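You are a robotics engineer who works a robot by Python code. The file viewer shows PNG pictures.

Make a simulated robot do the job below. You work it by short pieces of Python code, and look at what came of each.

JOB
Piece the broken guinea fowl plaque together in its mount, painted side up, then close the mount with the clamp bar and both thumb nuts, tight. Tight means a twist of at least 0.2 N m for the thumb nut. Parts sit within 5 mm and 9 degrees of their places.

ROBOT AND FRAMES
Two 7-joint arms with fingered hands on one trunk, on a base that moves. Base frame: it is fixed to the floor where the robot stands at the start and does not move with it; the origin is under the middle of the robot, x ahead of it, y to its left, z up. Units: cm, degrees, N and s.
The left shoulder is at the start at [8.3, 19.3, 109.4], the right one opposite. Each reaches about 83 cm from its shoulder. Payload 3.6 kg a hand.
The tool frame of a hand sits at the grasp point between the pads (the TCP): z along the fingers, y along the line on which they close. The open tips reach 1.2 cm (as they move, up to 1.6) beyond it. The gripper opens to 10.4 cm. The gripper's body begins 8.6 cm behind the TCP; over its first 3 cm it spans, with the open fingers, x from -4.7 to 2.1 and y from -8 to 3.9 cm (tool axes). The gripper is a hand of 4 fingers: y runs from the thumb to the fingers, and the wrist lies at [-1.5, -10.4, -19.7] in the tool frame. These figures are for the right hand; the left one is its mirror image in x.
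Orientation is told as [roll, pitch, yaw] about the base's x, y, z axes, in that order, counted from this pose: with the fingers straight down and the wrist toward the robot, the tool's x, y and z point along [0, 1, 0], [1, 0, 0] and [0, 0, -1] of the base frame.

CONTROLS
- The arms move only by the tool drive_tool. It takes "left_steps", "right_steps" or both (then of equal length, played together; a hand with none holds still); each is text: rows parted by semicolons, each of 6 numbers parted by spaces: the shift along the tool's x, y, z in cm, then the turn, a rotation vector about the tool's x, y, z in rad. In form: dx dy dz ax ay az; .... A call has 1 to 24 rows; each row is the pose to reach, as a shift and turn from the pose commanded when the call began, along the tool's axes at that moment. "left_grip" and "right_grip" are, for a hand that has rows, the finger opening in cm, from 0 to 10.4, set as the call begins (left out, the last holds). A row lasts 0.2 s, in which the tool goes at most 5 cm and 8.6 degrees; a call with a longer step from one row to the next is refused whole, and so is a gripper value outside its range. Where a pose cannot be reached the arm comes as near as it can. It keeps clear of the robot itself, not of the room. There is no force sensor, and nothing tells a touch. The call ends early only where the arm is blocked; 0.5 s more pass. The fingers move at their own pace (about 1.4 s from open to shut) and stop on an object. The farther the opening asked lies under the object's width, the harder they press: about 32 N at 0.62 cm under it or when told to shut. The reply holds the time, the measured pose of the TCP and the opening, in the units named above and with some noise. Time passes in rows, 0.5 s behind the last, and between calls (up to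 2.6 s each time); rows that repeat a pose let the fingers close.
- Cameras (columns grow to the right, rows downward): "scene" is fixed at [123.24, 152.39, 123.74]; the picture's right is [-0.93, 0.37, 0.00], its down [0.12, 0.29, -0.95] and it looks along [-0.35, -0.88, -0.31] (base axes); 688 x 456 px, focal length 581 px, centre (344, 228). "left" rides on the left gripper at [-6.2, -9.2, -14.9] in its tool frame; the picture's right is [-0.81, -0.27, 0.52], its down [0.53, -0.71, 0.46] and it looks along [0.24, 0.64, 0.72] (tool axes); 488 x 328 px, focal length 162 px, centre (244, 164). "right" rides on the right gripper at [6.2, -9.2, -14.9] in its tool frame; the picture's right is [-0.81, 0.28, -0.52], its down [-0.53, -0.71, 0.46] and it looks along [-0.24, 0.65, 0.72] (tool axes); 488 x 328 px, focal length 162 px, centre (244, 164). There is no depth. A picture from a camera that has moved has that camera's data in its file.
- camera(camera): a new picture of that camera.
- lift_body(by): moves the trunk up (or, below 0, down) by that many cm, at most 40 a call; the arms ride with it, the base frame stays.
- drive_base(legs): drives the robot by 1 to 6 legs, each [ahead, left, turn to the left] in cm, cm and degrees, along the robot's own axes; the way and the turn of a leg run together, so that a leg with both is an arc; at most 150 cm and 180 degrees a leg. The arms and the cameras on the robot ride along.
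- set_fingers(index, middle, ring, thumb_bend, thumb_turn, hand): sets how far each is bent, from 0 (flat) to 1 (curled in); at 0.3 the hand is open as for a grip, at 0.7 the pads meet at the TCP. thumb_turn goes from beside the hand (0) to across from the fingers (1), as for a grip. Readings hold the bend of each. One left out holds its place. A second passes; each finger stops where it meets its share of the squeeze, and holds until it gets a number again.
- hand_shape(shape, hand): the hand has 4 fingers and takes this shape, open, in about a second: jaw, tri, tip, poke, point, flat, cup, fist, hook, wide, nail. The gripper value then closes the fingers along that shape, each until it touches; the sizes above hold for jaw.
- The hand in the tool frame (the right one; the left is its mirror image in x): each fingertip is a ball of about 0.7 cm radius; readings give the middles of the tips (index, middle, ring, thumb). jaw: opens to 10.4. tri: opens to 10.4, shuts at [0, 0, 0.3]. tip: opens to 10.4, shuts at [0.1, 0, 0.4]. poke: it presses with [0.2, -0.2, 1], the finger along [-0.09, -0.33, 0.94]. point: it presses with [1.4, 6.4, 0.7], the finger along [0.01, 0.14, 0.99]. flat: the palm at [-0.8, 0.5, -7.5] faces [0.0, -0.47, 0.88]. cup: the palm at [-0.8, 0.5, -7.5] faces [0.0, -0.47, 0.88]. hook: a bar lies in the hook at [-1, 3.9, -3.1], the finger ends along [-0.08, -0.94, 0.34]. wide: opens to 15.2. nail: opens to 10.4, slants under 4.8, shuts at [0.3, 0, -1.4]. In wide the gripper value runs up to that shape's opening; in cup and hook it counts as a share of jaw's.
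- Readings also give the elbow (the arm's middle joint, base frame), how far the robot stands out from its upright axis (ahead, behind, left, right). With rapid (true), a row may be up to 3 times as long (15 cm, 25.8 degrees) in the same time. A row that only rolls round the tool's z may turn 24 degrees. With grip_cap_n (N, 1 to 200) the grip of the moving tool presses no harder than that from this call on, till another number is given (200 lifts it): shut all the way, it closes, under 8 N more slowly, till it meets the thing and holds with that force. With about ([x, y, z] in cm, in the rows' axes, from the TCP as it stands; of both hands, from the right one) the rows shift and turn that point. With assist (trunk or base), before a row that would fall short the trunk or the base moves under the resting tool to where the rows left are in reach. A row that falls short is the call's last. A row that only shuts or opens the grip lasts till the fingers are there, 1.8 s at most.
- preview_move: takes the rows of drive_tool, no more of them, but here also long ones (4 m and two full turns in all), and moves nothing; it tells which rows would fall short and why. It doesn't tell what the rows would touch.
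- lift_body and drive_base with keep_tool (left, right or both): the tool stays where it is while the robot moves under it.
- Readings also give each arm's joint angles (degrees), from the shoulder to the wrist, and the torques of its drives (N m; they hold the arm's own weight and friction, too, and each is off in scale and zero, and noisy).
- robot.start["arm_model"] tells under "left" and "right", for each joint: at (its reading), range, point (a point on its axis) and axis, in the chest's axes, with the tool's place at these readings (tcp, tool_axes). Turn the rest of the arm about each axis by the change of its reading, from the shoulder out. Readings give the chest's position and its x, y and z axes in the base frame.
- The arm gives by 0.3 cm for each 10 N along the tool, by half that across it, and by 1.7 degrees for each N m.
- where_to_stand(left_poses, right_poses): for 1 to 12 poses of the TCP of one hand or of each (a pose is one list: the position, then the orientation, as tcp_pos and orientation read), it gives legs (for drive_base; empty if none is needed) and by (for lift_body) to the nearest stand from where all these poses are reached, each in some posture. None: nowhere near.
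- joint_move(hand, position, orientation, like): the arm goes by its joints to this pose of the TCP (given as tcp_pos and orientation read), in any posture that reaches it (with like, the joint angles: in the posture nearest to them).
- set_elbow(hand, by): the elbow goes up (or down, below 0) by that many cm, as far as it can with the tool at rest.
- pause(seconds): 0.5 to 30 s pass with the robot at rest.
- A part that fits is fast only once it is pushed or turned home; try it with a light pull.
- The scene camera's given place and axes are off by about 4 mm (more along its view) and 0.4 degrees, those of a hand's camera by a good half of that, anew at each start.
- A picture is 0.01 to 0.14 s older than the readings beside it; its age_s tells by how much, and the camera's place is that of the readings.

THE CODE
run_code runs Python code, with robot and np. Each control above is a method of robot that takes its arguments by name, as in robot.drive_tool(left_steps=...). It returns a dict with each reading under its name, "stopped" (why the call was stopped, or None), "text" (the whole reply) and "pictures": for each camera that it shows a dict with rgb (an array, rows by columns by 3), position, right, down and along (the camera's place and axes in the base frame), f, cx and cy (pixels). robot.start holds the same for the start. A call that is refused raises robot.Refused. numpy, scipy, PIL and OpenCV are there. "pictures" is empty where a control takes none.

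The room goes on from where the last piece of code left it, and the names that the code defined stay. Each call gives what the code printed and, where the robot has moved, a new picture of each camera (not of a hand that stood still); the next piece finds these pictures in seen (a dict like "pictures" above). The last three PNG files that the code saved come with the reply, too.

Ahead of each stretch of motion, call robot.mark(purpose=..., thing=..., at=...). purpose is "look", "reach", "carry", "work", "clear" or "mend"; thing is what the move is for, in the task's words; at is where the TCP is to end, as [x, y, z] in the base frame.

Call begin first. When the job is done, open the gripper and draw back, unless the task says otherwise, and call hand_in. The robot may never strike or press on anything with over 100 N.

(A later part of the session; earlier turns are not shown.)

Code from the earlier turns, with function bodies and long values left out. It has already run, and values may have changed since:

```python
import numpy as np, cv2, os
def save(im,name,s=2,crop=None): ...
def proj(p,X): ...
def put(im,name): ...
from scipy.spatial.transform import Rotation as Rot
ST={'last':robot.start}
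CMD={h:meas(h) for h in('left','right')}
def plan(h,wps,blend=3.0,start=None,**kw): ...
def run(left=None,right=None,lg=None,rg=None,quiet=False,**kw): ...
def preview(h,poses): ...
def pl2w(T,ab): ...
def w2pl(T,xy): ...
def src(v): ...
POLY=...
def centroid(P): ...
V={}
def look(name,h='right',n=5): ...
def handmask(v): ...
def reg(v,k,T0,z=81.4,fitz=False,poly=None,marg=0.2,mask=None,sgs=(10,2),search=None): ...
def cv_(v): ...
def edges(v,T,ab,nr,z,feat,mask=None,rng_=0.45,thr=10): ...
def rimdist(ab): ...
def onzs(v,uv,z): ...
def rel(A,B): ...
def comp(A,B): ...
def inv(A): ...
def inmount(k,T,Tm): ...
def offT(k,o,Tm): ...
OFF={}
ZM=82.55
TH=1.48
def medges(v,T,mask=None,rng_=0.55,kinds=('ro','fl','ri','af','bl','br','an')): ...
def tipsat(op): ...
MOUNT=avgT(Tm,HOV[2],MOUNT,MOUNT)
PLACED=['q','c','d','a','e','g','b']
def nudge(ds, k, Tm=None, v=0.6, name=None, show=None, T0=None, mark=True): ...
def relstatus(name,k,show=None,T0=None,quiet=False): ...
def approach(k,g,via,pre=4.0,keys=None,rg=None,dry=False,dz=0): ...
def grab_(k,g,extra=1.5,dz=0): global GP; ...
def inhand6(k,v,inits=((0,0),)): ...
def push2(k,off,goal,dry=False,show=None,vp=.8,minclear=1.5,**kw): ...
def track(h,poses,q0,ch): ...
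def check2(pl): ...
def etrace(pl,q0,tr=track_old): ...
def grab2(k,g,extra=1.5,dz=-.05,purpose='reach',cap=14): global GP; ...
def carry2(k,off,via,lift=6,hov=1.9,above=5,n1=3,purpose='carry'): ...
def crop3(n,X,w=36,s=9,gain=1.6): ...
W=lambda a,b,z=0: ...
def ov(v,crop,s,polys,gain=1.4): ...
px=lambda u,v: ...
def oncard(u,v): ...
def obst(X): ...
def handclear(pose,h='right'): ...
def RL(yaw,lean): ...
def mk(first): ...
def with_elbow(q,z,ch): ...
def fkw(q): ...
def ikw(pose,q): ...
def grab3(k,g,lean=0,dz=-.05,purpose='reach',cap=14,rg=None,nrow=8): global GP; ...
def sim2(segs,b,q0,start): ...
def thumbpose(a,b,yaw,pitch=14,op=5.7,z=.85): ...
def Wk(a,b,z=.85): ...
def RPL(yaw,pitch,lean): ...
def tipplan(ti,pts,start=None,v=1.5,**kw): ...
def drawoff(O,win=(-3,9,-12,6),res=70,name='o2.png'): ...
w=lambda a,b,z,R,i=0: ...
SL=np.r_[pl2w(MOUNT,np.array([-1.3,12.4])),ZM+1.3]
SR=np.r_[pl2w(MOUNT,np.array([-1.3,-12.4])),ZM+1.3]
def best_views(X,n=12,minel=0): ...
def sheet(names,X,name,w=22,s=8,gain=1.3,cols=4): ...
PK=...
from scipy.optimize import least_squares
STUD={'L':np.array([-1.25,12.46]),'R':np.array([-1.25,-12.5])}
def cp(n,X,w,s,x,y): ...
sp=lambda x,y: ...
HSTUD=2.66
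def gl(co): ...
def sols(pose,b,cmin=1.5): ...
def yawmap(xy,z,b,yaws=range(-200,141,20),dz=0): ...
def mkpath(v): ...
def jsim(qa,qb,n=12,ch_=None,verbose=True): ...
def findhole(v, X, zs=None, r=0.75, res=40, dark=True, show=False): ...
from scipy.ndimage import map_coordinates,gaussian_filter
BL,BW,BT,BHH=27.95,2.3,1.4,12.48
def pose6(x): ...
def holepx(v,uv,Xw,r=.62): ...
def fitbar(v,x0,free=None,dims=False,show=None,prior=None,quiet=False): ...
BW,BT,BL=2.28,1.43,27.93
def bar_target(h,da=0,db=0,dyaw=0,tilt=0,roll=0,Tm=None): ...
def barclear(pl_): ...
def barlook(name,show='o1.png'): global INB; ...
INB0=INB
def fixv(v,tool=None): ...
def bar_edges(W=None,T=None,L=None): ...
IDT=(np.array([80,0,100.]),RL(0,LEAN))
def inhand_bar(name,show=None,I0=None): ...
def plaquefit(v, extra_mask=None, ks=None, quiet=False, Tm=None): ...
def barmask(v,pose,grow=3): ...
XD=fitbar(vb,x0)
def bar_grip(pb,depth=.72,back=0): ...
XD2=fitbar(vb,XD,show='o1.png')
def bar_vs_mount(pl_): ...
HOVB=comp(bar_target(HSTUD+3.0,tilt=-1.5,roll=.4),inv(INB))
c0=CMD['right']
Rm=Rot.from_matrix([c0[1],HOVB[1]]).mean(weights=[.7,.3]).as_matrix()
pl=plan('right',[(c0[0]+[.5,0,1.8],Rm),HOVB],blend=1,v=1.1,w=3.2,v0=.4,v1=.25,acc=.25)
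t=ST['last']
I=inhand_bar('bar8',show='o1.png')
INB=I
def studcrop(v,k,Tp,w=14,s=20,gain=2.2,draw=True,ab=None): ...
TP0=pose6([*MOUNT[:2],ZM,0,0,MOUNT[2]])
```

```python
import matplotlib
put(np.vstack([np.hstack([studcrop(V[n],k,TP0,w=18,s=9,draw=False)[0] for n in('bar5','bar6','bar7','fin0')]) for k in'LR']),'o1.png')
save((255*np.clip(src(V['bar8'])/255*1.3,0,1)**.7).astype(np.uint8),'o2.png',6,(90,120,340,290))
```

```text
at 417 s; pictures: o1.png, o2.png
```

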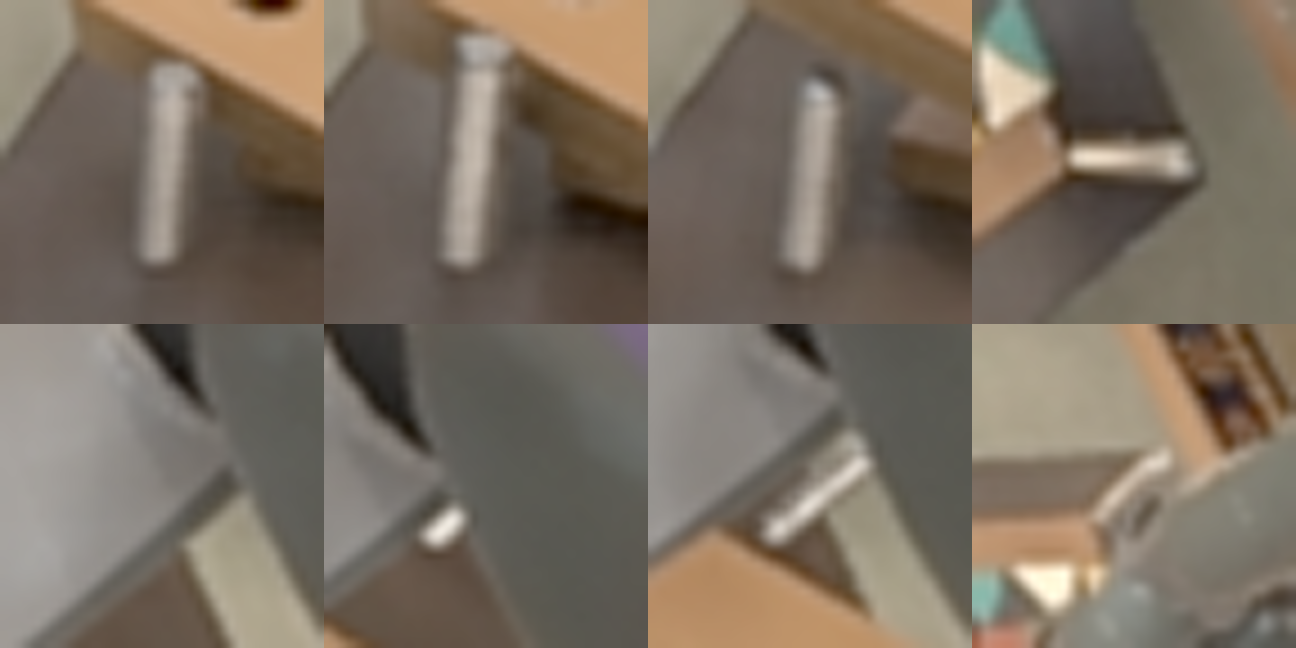

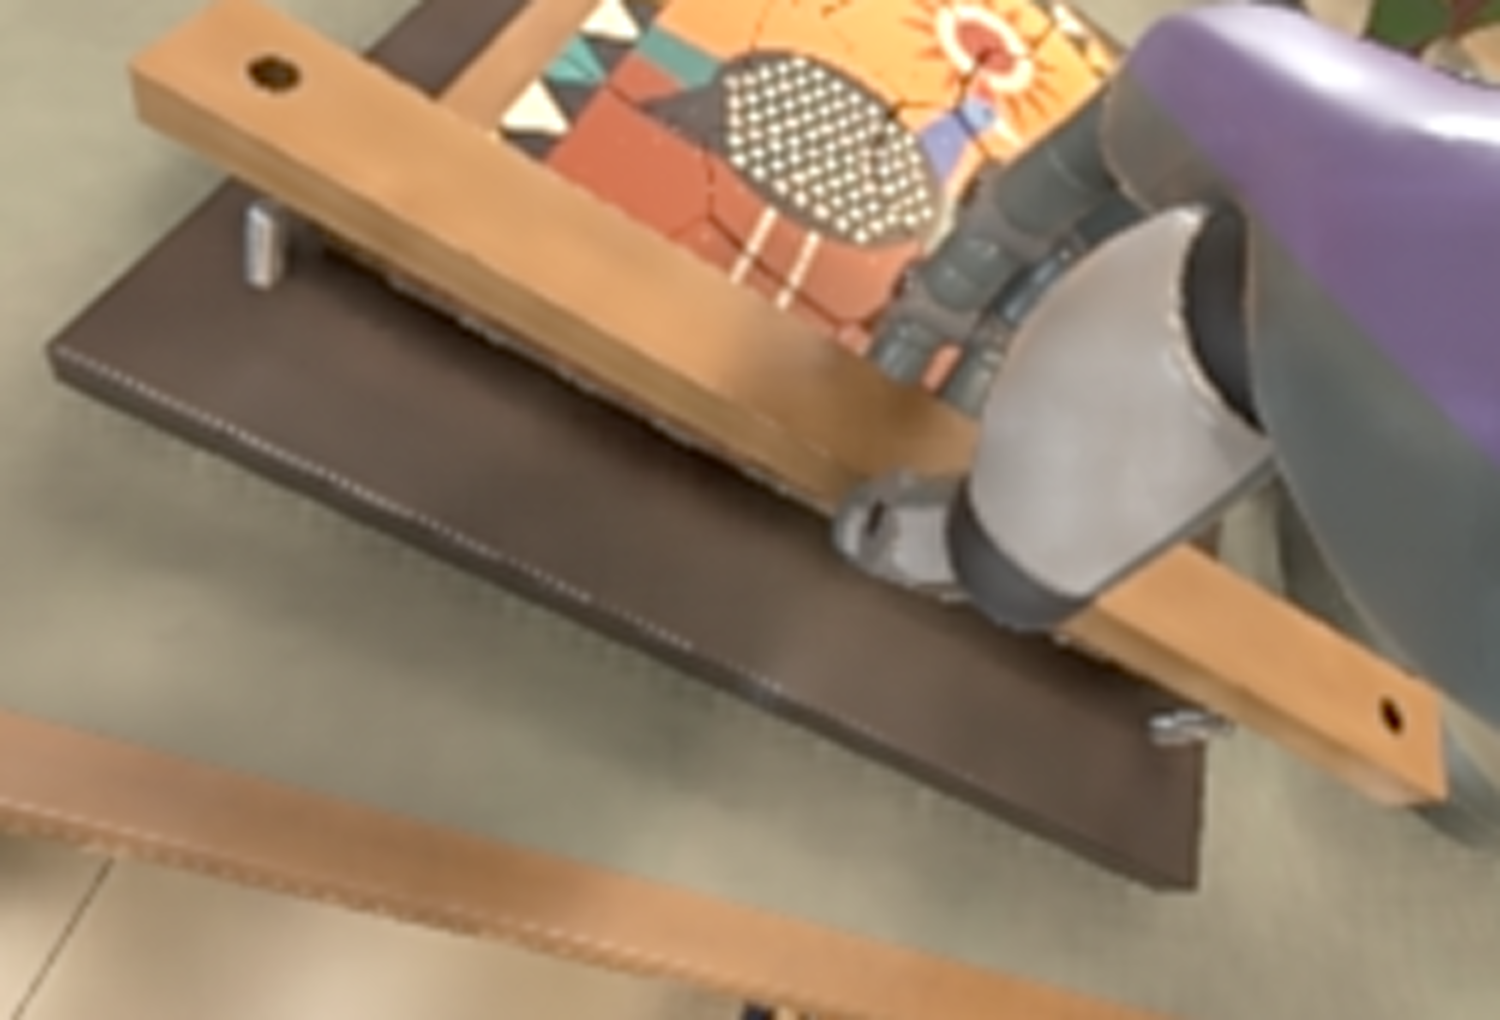

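```python
SPK={}
for s_,X0 in(('L',SL),('R',SR)):
    for n,(tp,bs) in PK[s_].items():
        u_=proj(cv_(V[n]),X0).round()-22;SPK.setdefault(n,[]).append((s_,1,u_+np.array(tp)/8))
        if bs is not None: SPK[n].append((s_,0,u_+np.array(bs)/8))
for n,k,w_,s_,tp,bs in[('bar5','L',18,9,(176,76),(160,250)),('bar6','L',18,9,(159,48),(140,250)),('bar7','L',18,9,(176,78),(158,254)),('bar8','L',14,20,(300,150),(297,358)),('bar8','R',14,20,None,(170,255)),('bar4','L',14,20,(281,172),(322,380)),('bar4','R',14,20,(385,245),(195,310))]:
    cr=studcrop(V[n],k,TP0,w_,s_)[1]
    for t_,p_ in((1,tp),(0,bs)):
        if p_: SPK.setdefault(n,[]).append((k,t_,np.array(cr[:2])+np.array(p_)/s_))
BARP={'bar4':lambda v:pose6(fitbar(v,XD,quiet=True)),'bar5':lambda v:pose6(fitbar(v,XD2,quiet=True))}
def viewobs(n,barpose=None,shards=True):
    v=V[n];vc=cv_(v);hm=handmask(v)
    if barpose is not None: hm=hm|barmask(v,barpose,5)
    for k in'LR':
        xy=pl2w(MOUNT,STUD[k]);a_,b_=proj(vc,np.array([[*xy,ZM-.3],[*xy,ZM+2.8]])).round().astype(int)
        if np.abs(np.r_[a_,b_]).max()<2000: cv2.line(hm,tuple(a_.tolist()),tuple(b_.tolist()),1,12)
    E=medges(vc,MOUNT,hm,.5,('ro','af','bl','br','an'));cp_=w2pl(MOUNT,vc['position'][:2])
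    if cp_[0]<-7:
        b=np.arange(-13,13.6,.5);e=edges(vc,MOUNT,np.c_[b*0-4.5,b],np.tile([-1.,0],(len(b),1)),ZM-GP_['zb'],lambda im:-im[...,1],hm,.45)
        if len(e)>2: E['ab']=e
        if 'br' not in E:
            a=np.arange(-4,0,.3);e=edges(vc,MOUNT,np.c_[a,a*0-14.5],np.tile([0,-1.],(len(a),1)),ZM-.3,lambda im:-im[...,1],hm,.7)
            if len(e)>2: E['br']=e
    S={}
    if shards:
        for j in PLACED:
            T,x,cc=reg(vc,j,offT(j,OFF[j],MOUNT),z=ZM+TH,mask=hm);d=inmount(j,T,MOUNT)-OFF[j]
            if cc<.13 and np.abs(d[:2]).max()<.45 and abs(d[2])<1.6: S[j]=proj(vc,np.r_[pl2w(T,centroid(POLY[j])),ZM+TH])
    return dict(vc=vc,E=E,S=S,P=SPK.get(n,[]))
GP_=dict(zb=1.6)
VO={}
for n in SPK:
    bp=None
    if n in BARP: bp=BARP[n](V[n])
    elif n.startswith('bar'): bp=comp(V[n]['tool'],inhand_bar(n))
    VO[n]=viewobs(n,bp,shards=n.startswith('bar') or n in('r7',))
    print(n,{k:len(e) for k,e in VO[n]['E'].items()},list(VO[n]['S']))
for n in('fin0','r9'): VO[n]=viewobs(n);print(n,{k:len(e) for k,e in VO[n]['E'].items()},list(VO[n]['S']))
```

```text
es {'ro': 34, 'af': 13} []
mn {'ro': 92, 'af': 7, 'bl': 56, 'br': 29} []
in {'ro': 96, 'af': 3, 'bl': 53, 'br': 34} []
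mp {'ro': 99, 'af': 12, 'bl': 57, 'br': 31} []
jp {'ro': 26, 'bl': 40, 'ab': 19} []
hs {'ro': 104, 'af': 13, 'an': 15} []
js {'ro': 63, 'bl': 56, 'ab': 35} []
ln {'ro': 11, 'bl': 14, 'ab': 32} []
ms {'ro': 102, 'af': 5, 'bl': 47, 'br': 37} []
lp {'bl': 6, 'ab': 34} []
fp {'ro': 29, 'bl': 12} []
is {'ro': 96, 'bl': 53, 'br': 40} []
np {'ro': 73, 'af': 12, 'bl': 38, 'br': 12} []
ns {'ro': 83, 'af': 17, 'bl': 45, 'br': 8} []
r6 {'ro': 34, 'an': 29, 'bl': 11} []
r4 {'ro': 9, 'an': 30, 'bl': 11} []
r2 {'ro': 83, 'an': 19, 'bl': 29} []
r7 {'ro': 23, 'an': 8, 'bl': 20} ['e', 'b', 'o', 'm', 'i', 'n', 'h', 'j', 'f', 'l']
r3 {'ro': 16, 'an': 17, 'bl': 15} []
bar5 {'ro': 57, 'bl': 26, 'br': 7, 'ab': 26} ['e', 'j']
bar [ 79.67  -0.05 100.7    7.81   0.78  -0.06   2.28   1.43  27.93] {'tf': (44, -0.04, 0.29), 'el': (9, -0.03, 0.09), 'hr': (2, 1.87, 0.02), 'vl': (7, -0.49, 0.13), 'br': (60, 0.12, 0.27), 'tr': (64, 0.03, 0.08), 'vr': (7, 0.24, 0.23)} holes [0.03 0.14]
bar6 {'ro': 46, 'bl': 24, 'ab': 25} ['e', 'j', 'l']
bar [ 79.81   0.04 100.46   6.83   0.78   1.03   2.28   1.43  27.93] {'er': (7, -0.06, 0.3), 'tf': (45, 0.09, 0.36), 'el': (9, 0.11, 0.04), 'hr': (7, 0.64, 0.23), 'vl': (7, -0.39, 0.1), 'br': (56, 0.1, 0.26), 'tr': (63, 0.1, 0.09), 'vr': (7, 0.35, 0.28)} holes [-0.01  0.2 ]
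bar7 {'ro': 43, 'bl': 22, 'ab': 27} ['e', 'j']
bar [ 79.78   0.02 100.51   6.96   0.91  -0.12   2.28   1.43  27.93] {'er': (7, -0.19, 0.34), 'tf': (47, -0.19, 0.19), 'el': (9, -0.11, 0.08), 'hr': (7, 0.4, 0.38), 'vl': (7, -0.5, 0.05), 'br': (62, 0.2, 0.19), 'tr': (63, 0.1, 0.19), 'vr': (7, 0.22, 0.41)} holes [0.08 0.13]
bar8 {'ro': 60, 'bl': 46, 'br': 4, 'ab': 54} ['q', 'c', 'a', 'e', 'g', 'h', 'j']
bar4 {'ro': 71, 'af': 6, 'bl': 46, 'br': 12, 'ab': 26} ['q', 'c', 'a', 'e', 'g', 'h', 'j', 'l']
fin0 {'ro': 132, 'af': 39, 'an': 7, 'bl': 24, 'br': 52} ['q', 'c', 'a', 'b', 'o', 'm', 'n', 'h', 'j', 'k']
r9 {'ro': 26, 'an': 8, 'bl': 19} ['e', 'g', 'b', 'o', 'm', 'i', 'n', 'h', 'j', 'l']
at 417 s; pictures: none, as the robot has not moved
```

```python
GN=['Ro','h','bw','an','af','st','zb','aL','bL','aR','bR','top','z0'];G0=np.array([12.12,.82,14.5,-4.52,27.1,.3,1.6,-1.25,12.48,-1.25,-12.48,2.66,-.2]);GS=np.array([.1,.2,.1,.1,.1,.3,.5,.3,.3,.3,.3,.3,.4])
def pert(vc,d):
    C=np.c_[vc['right'],vc['down'],vc['along']];C2=Rot.from_rotvec(np.radians(d[3:])).as_matrix()@C;q=dict(f=vc['f'],cx=vc['cx'],cy=vc['cy'],position=np.array(vc['position'])+d[:3]);q['right'],q['down'],q['along']=C2.T;return q
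def vres(o,d,g,so=None,prior=(.15,.3)):
    v=pert(o['vc'],d);R=[]
    for k,uv in o['E'].items():
        z=ZM+{'ro':g['h'],'ab':-g['zb']}.get(k,-g['st']);W=onzs(v,uv,z);ab=w2pl(MOUNT,W[:,:2])
        f_={'ro':lambda ab:rimdist(ab)-g['Ro'],'af':lambda ab:ab[:,0]-g['af'],'an':lambda ab:g['an']-ab[:,0],'ab':lambda ab:g['an']-ab[:,0],'bl':lambda ab:ab[:,1]-g['bw'],'br':lambda ab:-ab[:,1]-g['bw']}[k]
        e=f_(ab);gx=f_(w2pl(MOUNT,onzs(v,uv+[.5,0],z)[:,:2]))-e;gy=f_(w2pl(MOUNT,onzs(v,uv+[0,.5],z)[:,:2]))-e
        R.append(e/(2*np.hypot(gx,gy)+1e-6)/.3/max(1,np.sqrt(len(e)/6)))
    for j,uv in o['S'].items():
        c=centroid(POLY[j])+np.array(OFF[j][:2])+(0 if so is None else so[j]);R.append((proj(v,np.r_[pl2w(MOUNT,c),ZM+TH])-uv)/.15)
    for k,t_,uv in o['P']:
        R.append((proj(v,np.r_[pl2w(MOUNT,np.array([g['a'+k],g['b'+k]])),ZM+(g['top'] if t_ else g['z0'])])-uv)/.5)
    R.append(d[:3]/prior[0]);R.append(d[3:]/prior[1]);return np.concatenate(R)
names=list(VO);SJ=[j for j in PLACED]
def unpack(x): 
    g=dict(zip(GN,x[:13]));so={j:x[13+2*i:15+2*i] for i,j in enumerate(SJ)};return g,so,x[13+34:].reshape(-1,6)
def allres(x):
    g,so,D=unpack(x);return np.concatenate([vres(VO[n],D[i],g,so) for i,n in enumerate(names)]+[(x[:13]-G0)/GS,x[13:47]/.05])
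x0_=np.r_[G0,np.zeros(34+6*len(names))]
from scipy.sparse import lil_matrix
g,so,D=unpack(x0_);lens=[len(vres(VO[n],D[i],g,so)) for i,n in enumerate(names)];Sp=lil_matrix((sum(lens)+47,len(x0_)),dtype=int);r_=0
for i,l_ in enumerate(lens): Sp[r_:r_+l_,:47]=1;Sp[r_:r_+l_,47+6*i:53+6*i]=1;r_+=l_
Sp[r_:,:47]=1
sol=least_squares(allres,x0_,jac_sparsity=Sp,loss='soft_l1',max_nfev=25,x_scale='jac');GM,SO,DV=unpack(sol.x)
print({k:round(float(v),2) for k,v in GM.items()});print({j:v.round(2).tolist() for j,v in SO.items()})
for i,n in enumerate(names):
    v=pert(VO[n]['vc'],DV[i]);print(n,DV[i].round(2),[(k,t_,(proj(v,np.r_[pl2w(MOUNT,np.array([GM['a'+k],GM['b'+k]])),ZM+(GM['top'] if t_ else GM['z0'])])-uv).round(1).tolist()) for k,t_,uv in VO[n]['P']])
```

```text
{'Ro': 12.08, 'h': 0.9, 'bw': 14.49, 'an': -4.48, 'af': 27.12, 'st': 0.19, 'zb': 1.69, 'aL': -1.2, 'bL': 12.48, 'aR': -1.22, 'bR': -12.49, 'top': 2.71, 'z0': -0.06}
{'q': [-0.02, -0.05], 'c': [0.02, -0.05], 'd': [0.0, 0.0], 'a': [0.03, -0.01], 'e': [0.03, 0.04], 'g': [0.01, -0.01], 'b': [0.02, -0.02], 'o': [0.03, 0.03], 'm': [0.02, -0.0], 'i': [0.02, -0.01], 'n': [0.02, -0.02], 'h': [0.02, 0.01], 'p': [0.0, 0.0], 'j': [-0.01, 0.07], 'f': [0.03, -0.01], 'l': [0.01, 0.01], 'k': [0.01, -0.0]}
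es [ 0.04  0.08  0.05 -0.03 -0.12 -0.01] [('L', 1, [-0.3, -0.1]), ('L', 0, [0.3, 0.1])]
mn [ 0.02  0.04  0.12  0.07 -0.24 -0.06] [('L', 1, [-0.1, -0.2]), ('L', 0, [0.2, -0.3])]
in [ 0.04  0.1   0.    0.15 -0.12 -0.1 ] [('L', 1, [-0.1, -0.2]), ('L', 0, [0.1, -0.2])]
mp [ 0.07 -0.02  0.01  0.12 -0.28 -0.11] [('L', 1, [-0.0, -0.2]), ('L', 0, [0.1, -0.1])]
jp [-0.07  0.04  0.11  0.15  0.06  0.02] [('L', 1, [-0.2, 0.1]), ('L', 0, [0.2, 0.1])]
hs [-0.    0.02 -0.08 -0.02 -0.    0.39] [('L', 1, [-0.0, 0.3]), ('L', 0, [0.1, 0.2])]
js [ 0.11  0.04  0.08  0.09 -0.01  0.05] [('L', 1, [0.1, -0.0]), ('L', 0, [-0.1, 0.5])]
ln [ 0.12 -0.03  0.04  0.18  0.    0.08] [('L', 1, [0.5, -0.1]), ('L', 0, [-0.4, 0.0])]
ms [-0.1   0.11  0.01 -0.05 -0.14 -0.02] [('L', 1, [0.2, 0.1]), ('L', 0, [-0.3, -0.3])]
lp [ 0.01  0.05  0.1   0.18 -0.08  0.12] [('L', 1, [0.5, 0.2]), ('L', 0, [-0.8, 0.3])]
fp [ 0.02  0.02  0.04  0.   -0.21 -0.05] [('R', 1, [-0.5, -0.0]), ('R', 0, [0.4, 0.2])]
is [-0.08  0.02  0.02 -0.01 -0.11 -0.03] [('R', 1, [-0.5, 0.2]), ('R', 0, [0.4, -0.6])]
np [ 0.06  0.01 -0.06 -0.08 -0.18 -0.14] [('R', 1, [1.2, -0.1]), ('R', 0, [-0.7, 0.2])]
ns [-0.   -0.    0.   -0.07 -0.2  -0.06] [('R', 1, [1.2, -0.1]), ('R', 0, [-0.7, 0.2])]
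r6 [ 0.   -0.03 -0.    0.13  0.02  0.11] [('R', 1, [-0.1, 0.4]), ('R', 0, [0.8, -0.5])]
r4 [ 0.02  0.08  0.04 -0.03  0.12 -0.03] [('R', 1, [-0.3, 1.1]), ('R', 0, [0.1, -0.1])]
r2 [ 0.16  0.09 -0.02  0.25  0.04 -0.01] [('R', 1, [-0.0, 0.2])]
r7 [ 0.13  0.04 -0.05  0.19 -0.12  0.08] [('R', 1, [-0.4, -0.1])]
r3 [ 0.06 -0.02  0.    0.09  0.09  0.11] [('R', 1, [-0.3, 0.4])]
bar5 [ 0.12  0.08  0.02  0.02 -0.   -0.05] [('L', 1, [0.1, 0.6]), ('L', 0, [0.2, -0.4])]
bar6 [ 0.05 -0.04  0.   -0.02 -0.05 -0.19] [('L', 1, [0.3, 0.7]), ('L', 0, [-0.1, 0.1])]
bar7 [ 0.14  0.11  0.02  0.03 -0.02 -0.08] [('L', 1, [0.1, 0.7]), ('L', 0, [-0.1, -0.2])]
bar8 [-0.21 -0.04  0.17  0.13 -0.04 -0.03] [('L', 1, [0.5, -0.7]), ('L', 0, [0.3, -0.0]), ('R', 0, [-0.9, 0.6])]
bar4 [-0.08  0.05  0.02  0.25 -0.07  0.07] [('L', 1, [-0.1, -0.2]), ('L', 0, [0.2, 0.1]), ('R', 1, [1.2, -0.1]), ('R', 0, [-0.4, 0.1])]
fin0 [-0.02  0.06 -0.01 -0.02  0.1  -0.02] []
r9 [ 0.    0.1  -0.06  0.2   0.03 -0.04] []
at 417 s; pictures: none, as the robot has not moved
```

```python
STUD={'L':np.array([-1.21,12.485]),'R':np.array([-1.215,-12.485])};HSTUD=2.67;GP_['zb']=1.69
s_=s_ if isinstance(s_,str) else None
def fitbar2(v,x0,prior=None,show=None,quiet=False,wend=.5):
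    vc=cv_(v);hm=cv2.dilate(handmask(v),np.ones((5,5),np.uint8));im=gaussian_filter(src(v).astype(float),(.5,.5,0));x=np.array(x0[:6],float)
    P,D,K=bar_edges();keep=K!='hr';P,D,K=P[keep],D[keep],K[keep]
    for rad in(2,1.3,1.0):
        p,R=pose6(x);uv=proj(vc,p+P@R.T);d=proj(vc,p+(P+.1*D)@R.T)-uv;d/=np.linalg.norm(d,axis=1)[:,None];n=np.c_[-d[:,1],d[:,0]]
        s_=np.arange(-rad-1,rad+1.01,.1);pts=uv[:,None]+s_[None,:,None]*n[:,None];prof=np.stack([map_coordinates(im[...,c],[pts[...,1]-.5,pts[...,0]-.5],order=3,mode='nearest') for c in range(3)],-1)
        g=np.linalg.norm(prof[:,10:]-prof[:,:-10],axis=-1)[:,5:-5];ss=s_[10:-10];j=g.argmax(1);off=ss[j];gm=g.max(1)
        ok=(j>0)&(j<len(ss)-1)&(gm>4);ok&=(hm[np.clip(uv[:,1].astype(int),0,327),np.clip(uv[:,0].astype(int),0,487)]==0)|np.isin(K,['er','vr'])
        tg=uv+off[:,None]*n;H=[]
        for sg in(1,-1):
            Xh=p+R@np.array([0,sg*BHH,0]);h,dd=findhole(v,Xh,r=.75 if sg>0 else .62);H.append(proj(vc,h))
        wt=np.where(np.isin(K,['er','vr','el','vl']),wend,np.where(K=='tr',.35,.2))
        def rs(y):
            p2,R2=pose6(y);r=(((proj(vc,p2+P@R2.T)-tg)*n).sum(1)*wt)[ok]
            rh=np.concatenate([proj(vc,p2+R2@np.array([0,sg*BHH,0]))-h for sg,h in zip((1,-1),H)])*HW
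            return np.r_[r,rh,[] if prior is None else prior(y)]
        sol=least_squares(rs,x,loss='soft_l1',f_scale=.15);x=sol.x
    r=sol.fun[:ok.sum()]/wt[ok]
    if not quiet: print('bar',x.round(2),{str(k):(int((K[ok]==k).sum()),round(float(np.median(r[K[ok]==k])),2)) for k in set(K[ok])},'holes',(sol.fun[ok.sum():ok.sum()+4]/HW).round(2))
    if show:
        p,R=pose6(x);box=lambda z:[p+R@np.array([a*BW/2,b*BL/2,z]) for a,b in((1,1),(1,-1),(-1,-1),(-1,1))];cir=lambda sg:[p+R@np.array([.375*np.cos(t_),sg*BHH+.375*np.sin(t_),0]) for t_ in np.arange(0,6.28,.3)]
        put(ov(vc,(80,90,400,310),4,[box(0),box(-BT)[2:],cir(1),cir(-1)],1.6),show)
    return x
HW=np.array([3,3,3,3.])
def eul(P): return np.r_[P[0],Rot.from_matrix(P[1]).as_euler('xyz',degrees=True)]
def barstate(name,new=True,show='o1.png',picks=None):
    global INB,TRUE
    if new: V[name]=fixv(look(name,n=12))
    v=V[name];x=fitbar2(v,eul(comp(v['tool'],INB)),show=show);bp=pose6(x);I=rel(v['tool'],bp);print('in hand',I[0].round(2),'change',(I[0]-INB[0]).round(2),Rot.from_matrix(INB[1].T@I[1]).as_euler('xyz',degrees=True).round(2),v['tips'][[0,1,3]].tolist());INB=I
    o=viewobs(name,bp);s=least_squares(lambda d:vres(o,d,GM,SO),np.zeros(6),loss='soft_l1');d=s.x
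    print('cam corr',d.round(2),{k:len(e) for k,e in o['E'].items()},list(o['S']),'rms',np.std(s.fun).round(2))
    c=np.array(o['vc']['position']);dR=Rot.from_rotvec(np.radians(d[3:])).as_matrix();TRUE=(c+d[:3]-dR@c,dR)
    bt=rel(TP0,comp(TRUE,bp));print('bar in mount',eul(bt).round(2))
    for k,sg in(('L',1),('R',-1)):
        X=bt[0]+bt[1]@np.array([0,sg*BHH,-BT]);print(k,'mouth - stud top',(X-np.r_[STUD[k],HSTUD]).round(2))
    vv=dict(v);TPv=comp(inv(TRUE),TP0);put(np.hstack([studcrop(v,k,TPv)[0] for k in'LR']),'o2.png');return bt
for n_ in('barg',): fitbar2(fixv(V[n_],IDT),eul(comp(IDT,INB0)))
bt=barstate('bar8',new=False)
```

```text
bar [ 79.83   0.84 100.06   0.13  -0.14   0.08] {'er': (7, 0.21), 'tf': (45, 0.0), 'el': (9, 0.01), 'vl': (6, -0.07), 'br': (63, 0.12), 'tr': (64, -0.01), 'vr': (7, 0.01)} holes [ 0.02  0.02 -0.04 -0.01]
bar [59.41  8.48 89.63 -1.77 -0.01 -4.61] {'er': (7, -0.2), 'tf': (46, -0.19), 'el': (9, 0.0), 'vl': (7, -0.19), 'br': (62, 0.31), 'tr': (62, 0.09), 'vr': (7, -0.01)} holes [-0.    0.07  0.02  0.01]
in hand [ 0.17 -0.19 -0.44] change [0.07 0.03 0.06] [-0.41 -0.32 -0.29] [[0.96, 1.44, 0.29], [-0.79, 1.44, 0.44], [0.14, -1.8, 0.31]]
cam corr [-0.21 -0.04  0.17  0.13 -0.04 -0.02] {'ro': 60, 'bl': 46, 'br': 4, 'ab': 54} ['q', 'c', 'a', 'e', 'g', 'h', 'j'] rms 0.35
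bar in mount [-1.45  0.02  7.24 -1.63 -0.04 -1.45]
L mouth - stud top [ 0.08 -0.04  2.78]
R mouth - stud top [-0.55 -0.01  3.49]
at 417 s; pictures: o1.png, o2.png
```

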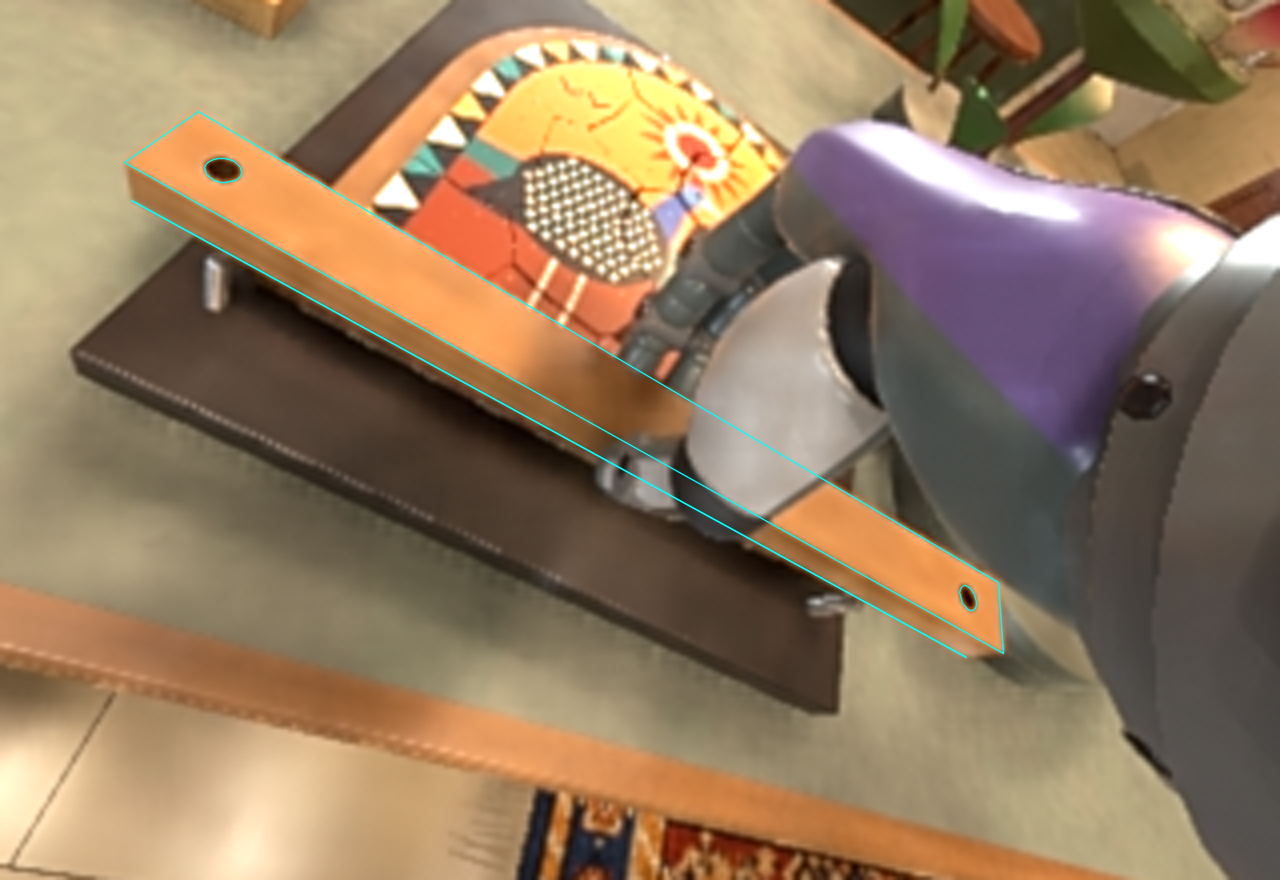

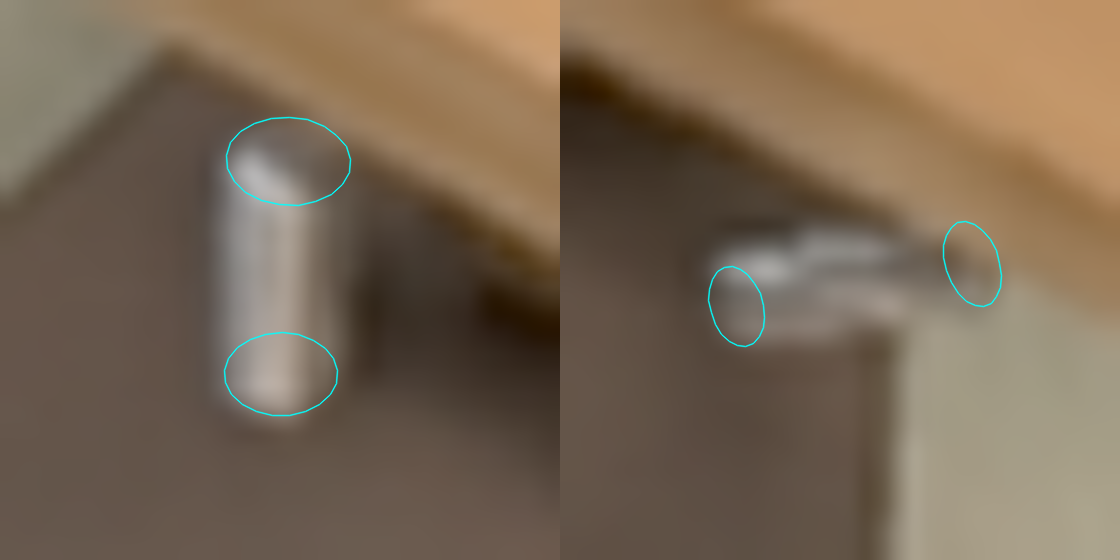

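```python
def bar_goal(dzL,tilt=-1.6,dL=(0,0),dRa=0,roll=0):
    yaw=-np.degrees(np.arctan2(dL[0]-dRa+STUD['L'][0]-STUD['R'][0],2*BHH));R=Rot.from_euler('xyz',[tilt,roll,yaw],degrees=True).as_matrix()
    p=np.r_[STUD['L']+dL,HSTUD+dzL]-R@np.array([0,BHH,-BT]);return comp(inv(TRUE),comp(comp(TP0,(p,R)),inv(INB)))
tg=bar_goal(.35);pl=plan('right',[tg],v=.7,w=1.5,v0=.35,v1=.2,acc=.25);print(len(pl),tg[0],preview('right',pl).split('\n')[0])
run(right=pl);bt=barstate('bar9')
```

```text
6 [59.83  8.32 86.75] every row is in reach
right [59.62, 8.36, 86.79] [0.8, -0.5, -3.0] open 1.41 elbow [24.66, 21.68, 112.99] q [111.4, 126.5, -93.3, 108.9, 112.7, -42.7, -32.1] err [-0.21  0.04  0.04]
t 418.9 base [37.92, 66.25, -6.3] chest [44.16, 65.69, 111.29] stopped None
bar [59.65  8.49 87.19 -1.73  0.18 -3.16] {'er': (7, -0.3), 'tf': (48, -0.2), 'el': (9, 0.0), 'vl': (7, -0.2), 'br': (60, 0.5), 'tr': (62, 0.05), 'vr': (5, 0.2)} holes [0.   0.08 0.02 0.01]
in hand [ 0.17 -0.19 -0.44] change [-0. -0.  0.] [0.   0.15 0.01] [[0.96, 1.44, 0.29], [-0.79, 1.44, 0.44], [0.14, -1.8, 0.31]]
cam corr [-0.14  0.03  0.12  0.18 -0.02 -0.36] {'ro': 59, 'bl': 49, 'br': 6, 'ab': 54} ['q', 'a', 'e', 'g', 'h', 'j', 'l'] rms 0.26
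bar in mount [-1.19  0.07  4.74 -1.55  0.18 -0.34]
L mouth - stud top [0.09 0.02 0.3 ]
R mouth - stud top [-0.05  0.04  0.97]
at 419 s; pictures: scene, right, o1.png, o2.png
```

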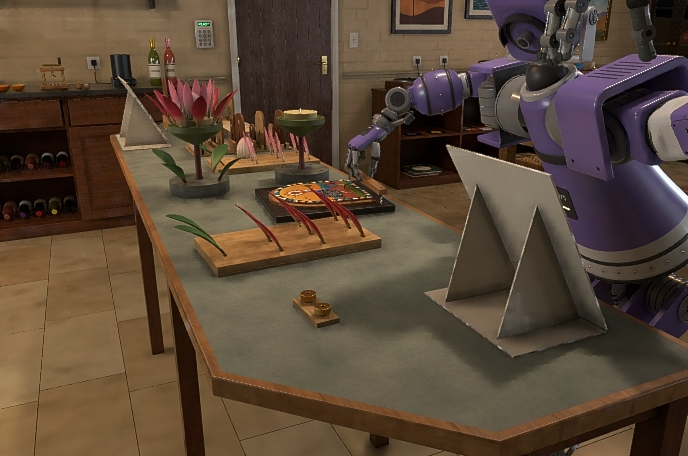

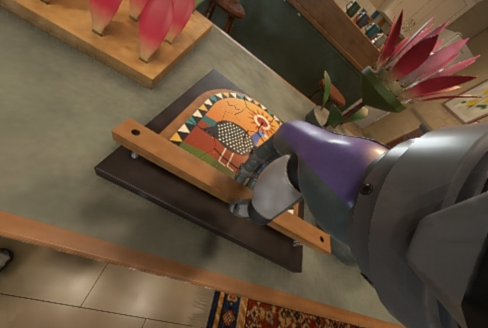

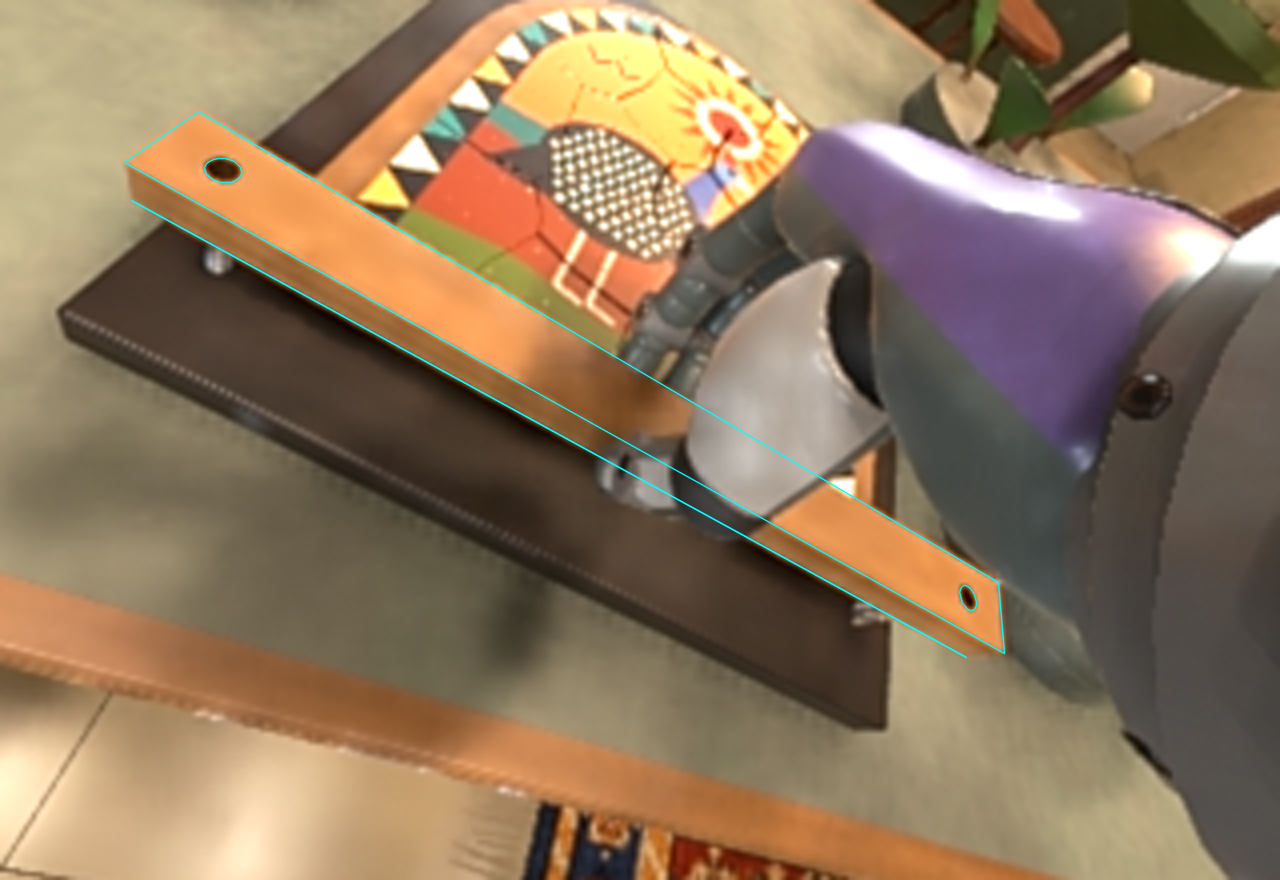

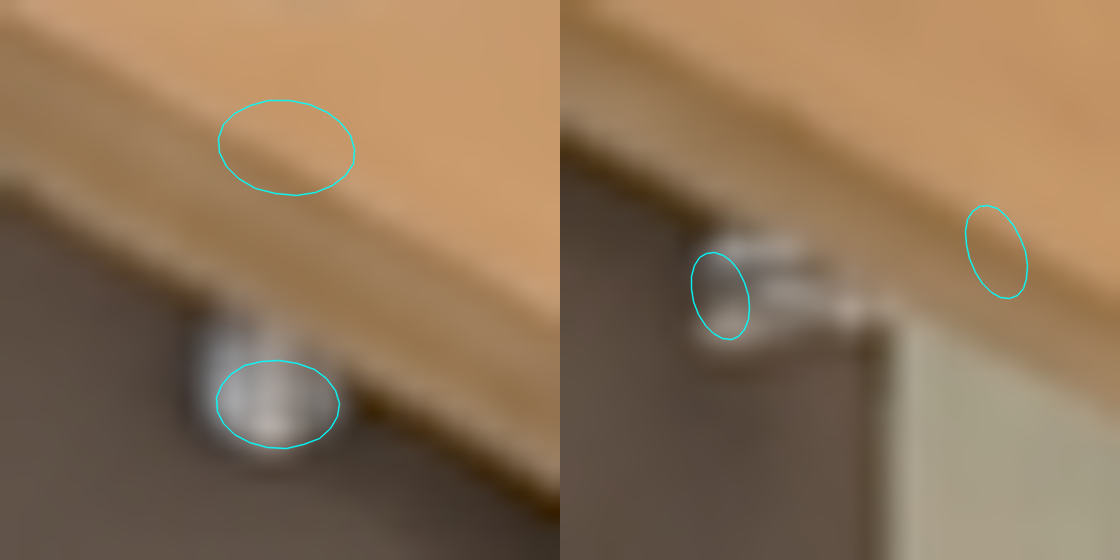

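```python
pl=[bar_goal(.2,-1.55),bar_goal(0,-1.55),bar_goal(-.25,-1.55),bar_goal(-.5,-1.55)]
run(right=pl);bt=barstate('bar10')
```

```text
right [59.62, 8.27, 86.11] [0.9, -0.5, -2.5] open 1.42 elbow [24.91, 21.38, 113.01] q [111.8, 126.0, -94.9, 108.4, 112.9, -42.0, -33.5] err [-0.19 -0.03  0.16]
t 419.9 base [37.92, 66.25, -6.3] chest [44.17, 65.7, 111.29] stopped None
bar [59.63  8.44 86.4  -1.6   0.26 -2.57] {'er': (7, -0.3), 'tf': (46, -0.1), 'el': (9, -0.01), 'vl': (7, -0.22), 'br': (60, 0.3), 'tr': (61, 0.0), 'vr': (6, 0.34)} holes [ 0.01  0.09  0.01 -0.02]
in hand [ 0.14 -0.18 -0.45] change [-0.03  0.01 -0.02] [0.13 0.25 0.27] [[0.96, 1.44, 0.29], [-0.79, 1.44, 0.44], [0.14, -1.8, 0.31]]
cam corr [-0.1   0.02  0.15  0.23  0.15 -0.19] {'ro': 63, 'bl': 49, 'br': 6, 'ab': 54} ['q', 'a', 'e', 'g', 'h', 'j', 'l'] rms 0.26
bar in mount [-1.19  0.05  3.95 -1.37  0.42  0.42]
L mouth - stud top [-0.09  0.01 -0.44]
R mouth - stud top [0.11 0.03 0.15]
at 420 s; pictures: scene, right, o1.png, o2.png
```

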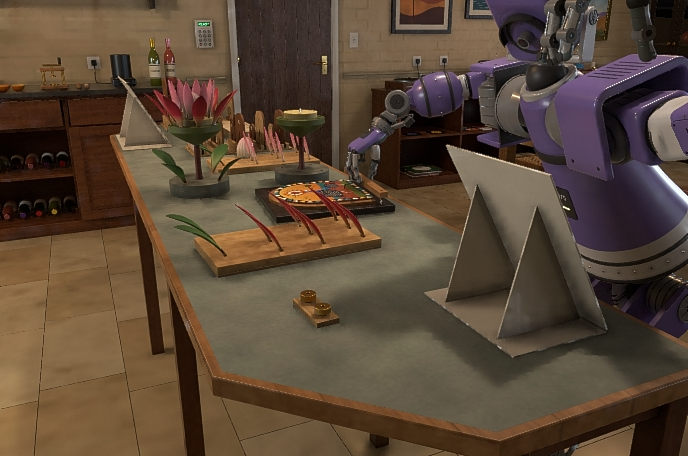

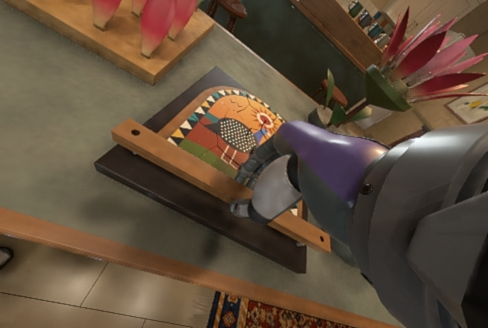

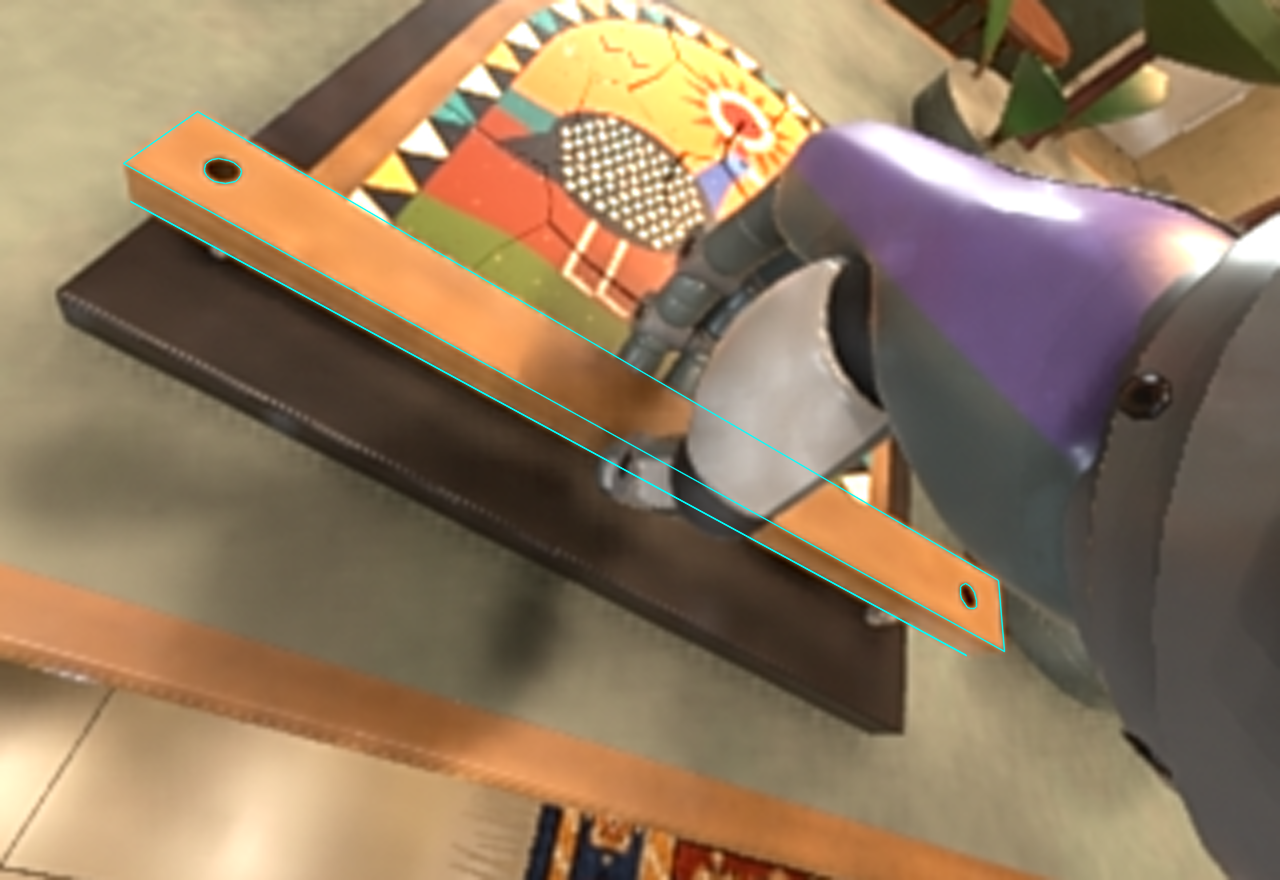

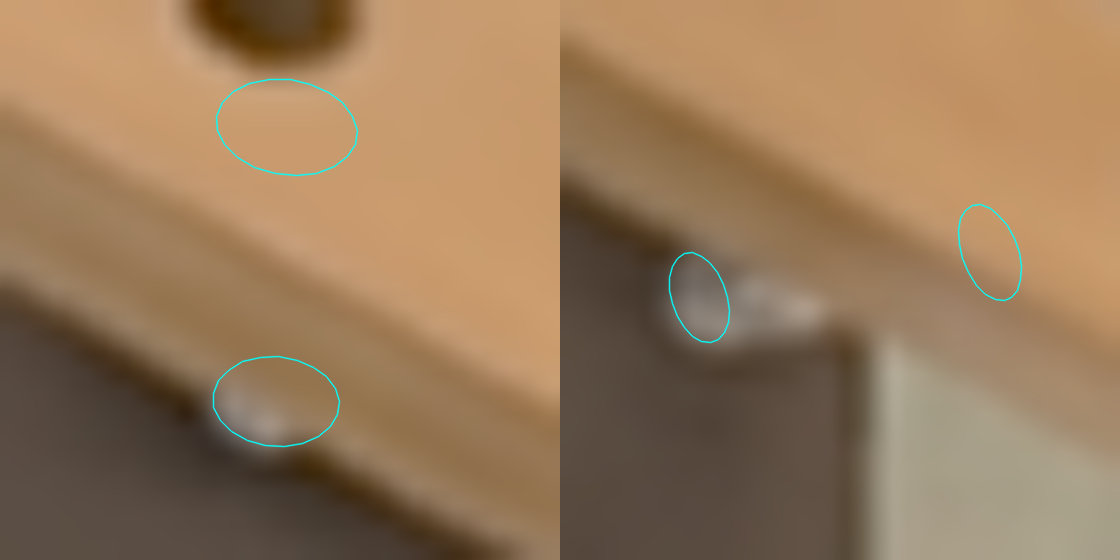

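```python
pl=[bar_goal(-.5,-1.4,dL=(-.06,0),dRa=.02,roll=.3),bar_goal(-.7,-1.3,dL=(-.06,0),dRa=.02,roll=.3),bar_goal(-.85,-1.1,dL=(-.06,0),dRa=.02,roll=.3),bar_goal(-.95,-.9,dL=(-.06,0),dRa=.02,roll=.3)]
run(right=pl);bt=barstate('bar11')
```

```text
right [59.69, 8.24, 85.44] [1.4, -0.7, -2.5] open 1.42 elbow [24.83, 21.12, 112.65] q [112.4, 125.7, -96.2, 107.6, 113.7, -41.6, -34.6] err [-0.09 -0.04  0.1 ]
t 421.0 base [37.92, 66.25, -6.3] chest [44.17, 65.69, 111.29] stopped None
bar [59.6   8.41 85.8  -1.14  0.22 -2.89] {'er': (7, -0.2), 'tf': (46, -0.11), 'el': (9, 0.01), 'vl': (7, -0.2), 'br': (60, 0.3), 'tr': (61, 0.01), 'vr': (6, 0.26)} holes [ 0.    0.09  0.04 -0.02]
in hand [ 0.13 -0.18 -0.45] change [-0.01  0.   -0.  ] [-0.01  0.08 -0.06] [[0.96, 1.44, 0.29], [-0.79, 1.44, 0.44], [0.14, -1.8, 0.31]]
cam corr [-0.14 -0.05  0.19  0.09  0.08  0.08] {'ro': 62, 'bl': 49, 'br': 4, 'ab': 54} ['q', 'a', 'e', 'g', 'h', 'j', 'l'] rms 0.25
bar in mount [-1.2  -0.05  3.41 -1.05  0.3   0.37]
L mouth - stud top [-0.08 -0.08 -0.92]
R mouth - stud top [ 0.09 -0.06 -0.46]
at 421 s; pictures: scene, right, o1.png, o2.png
```

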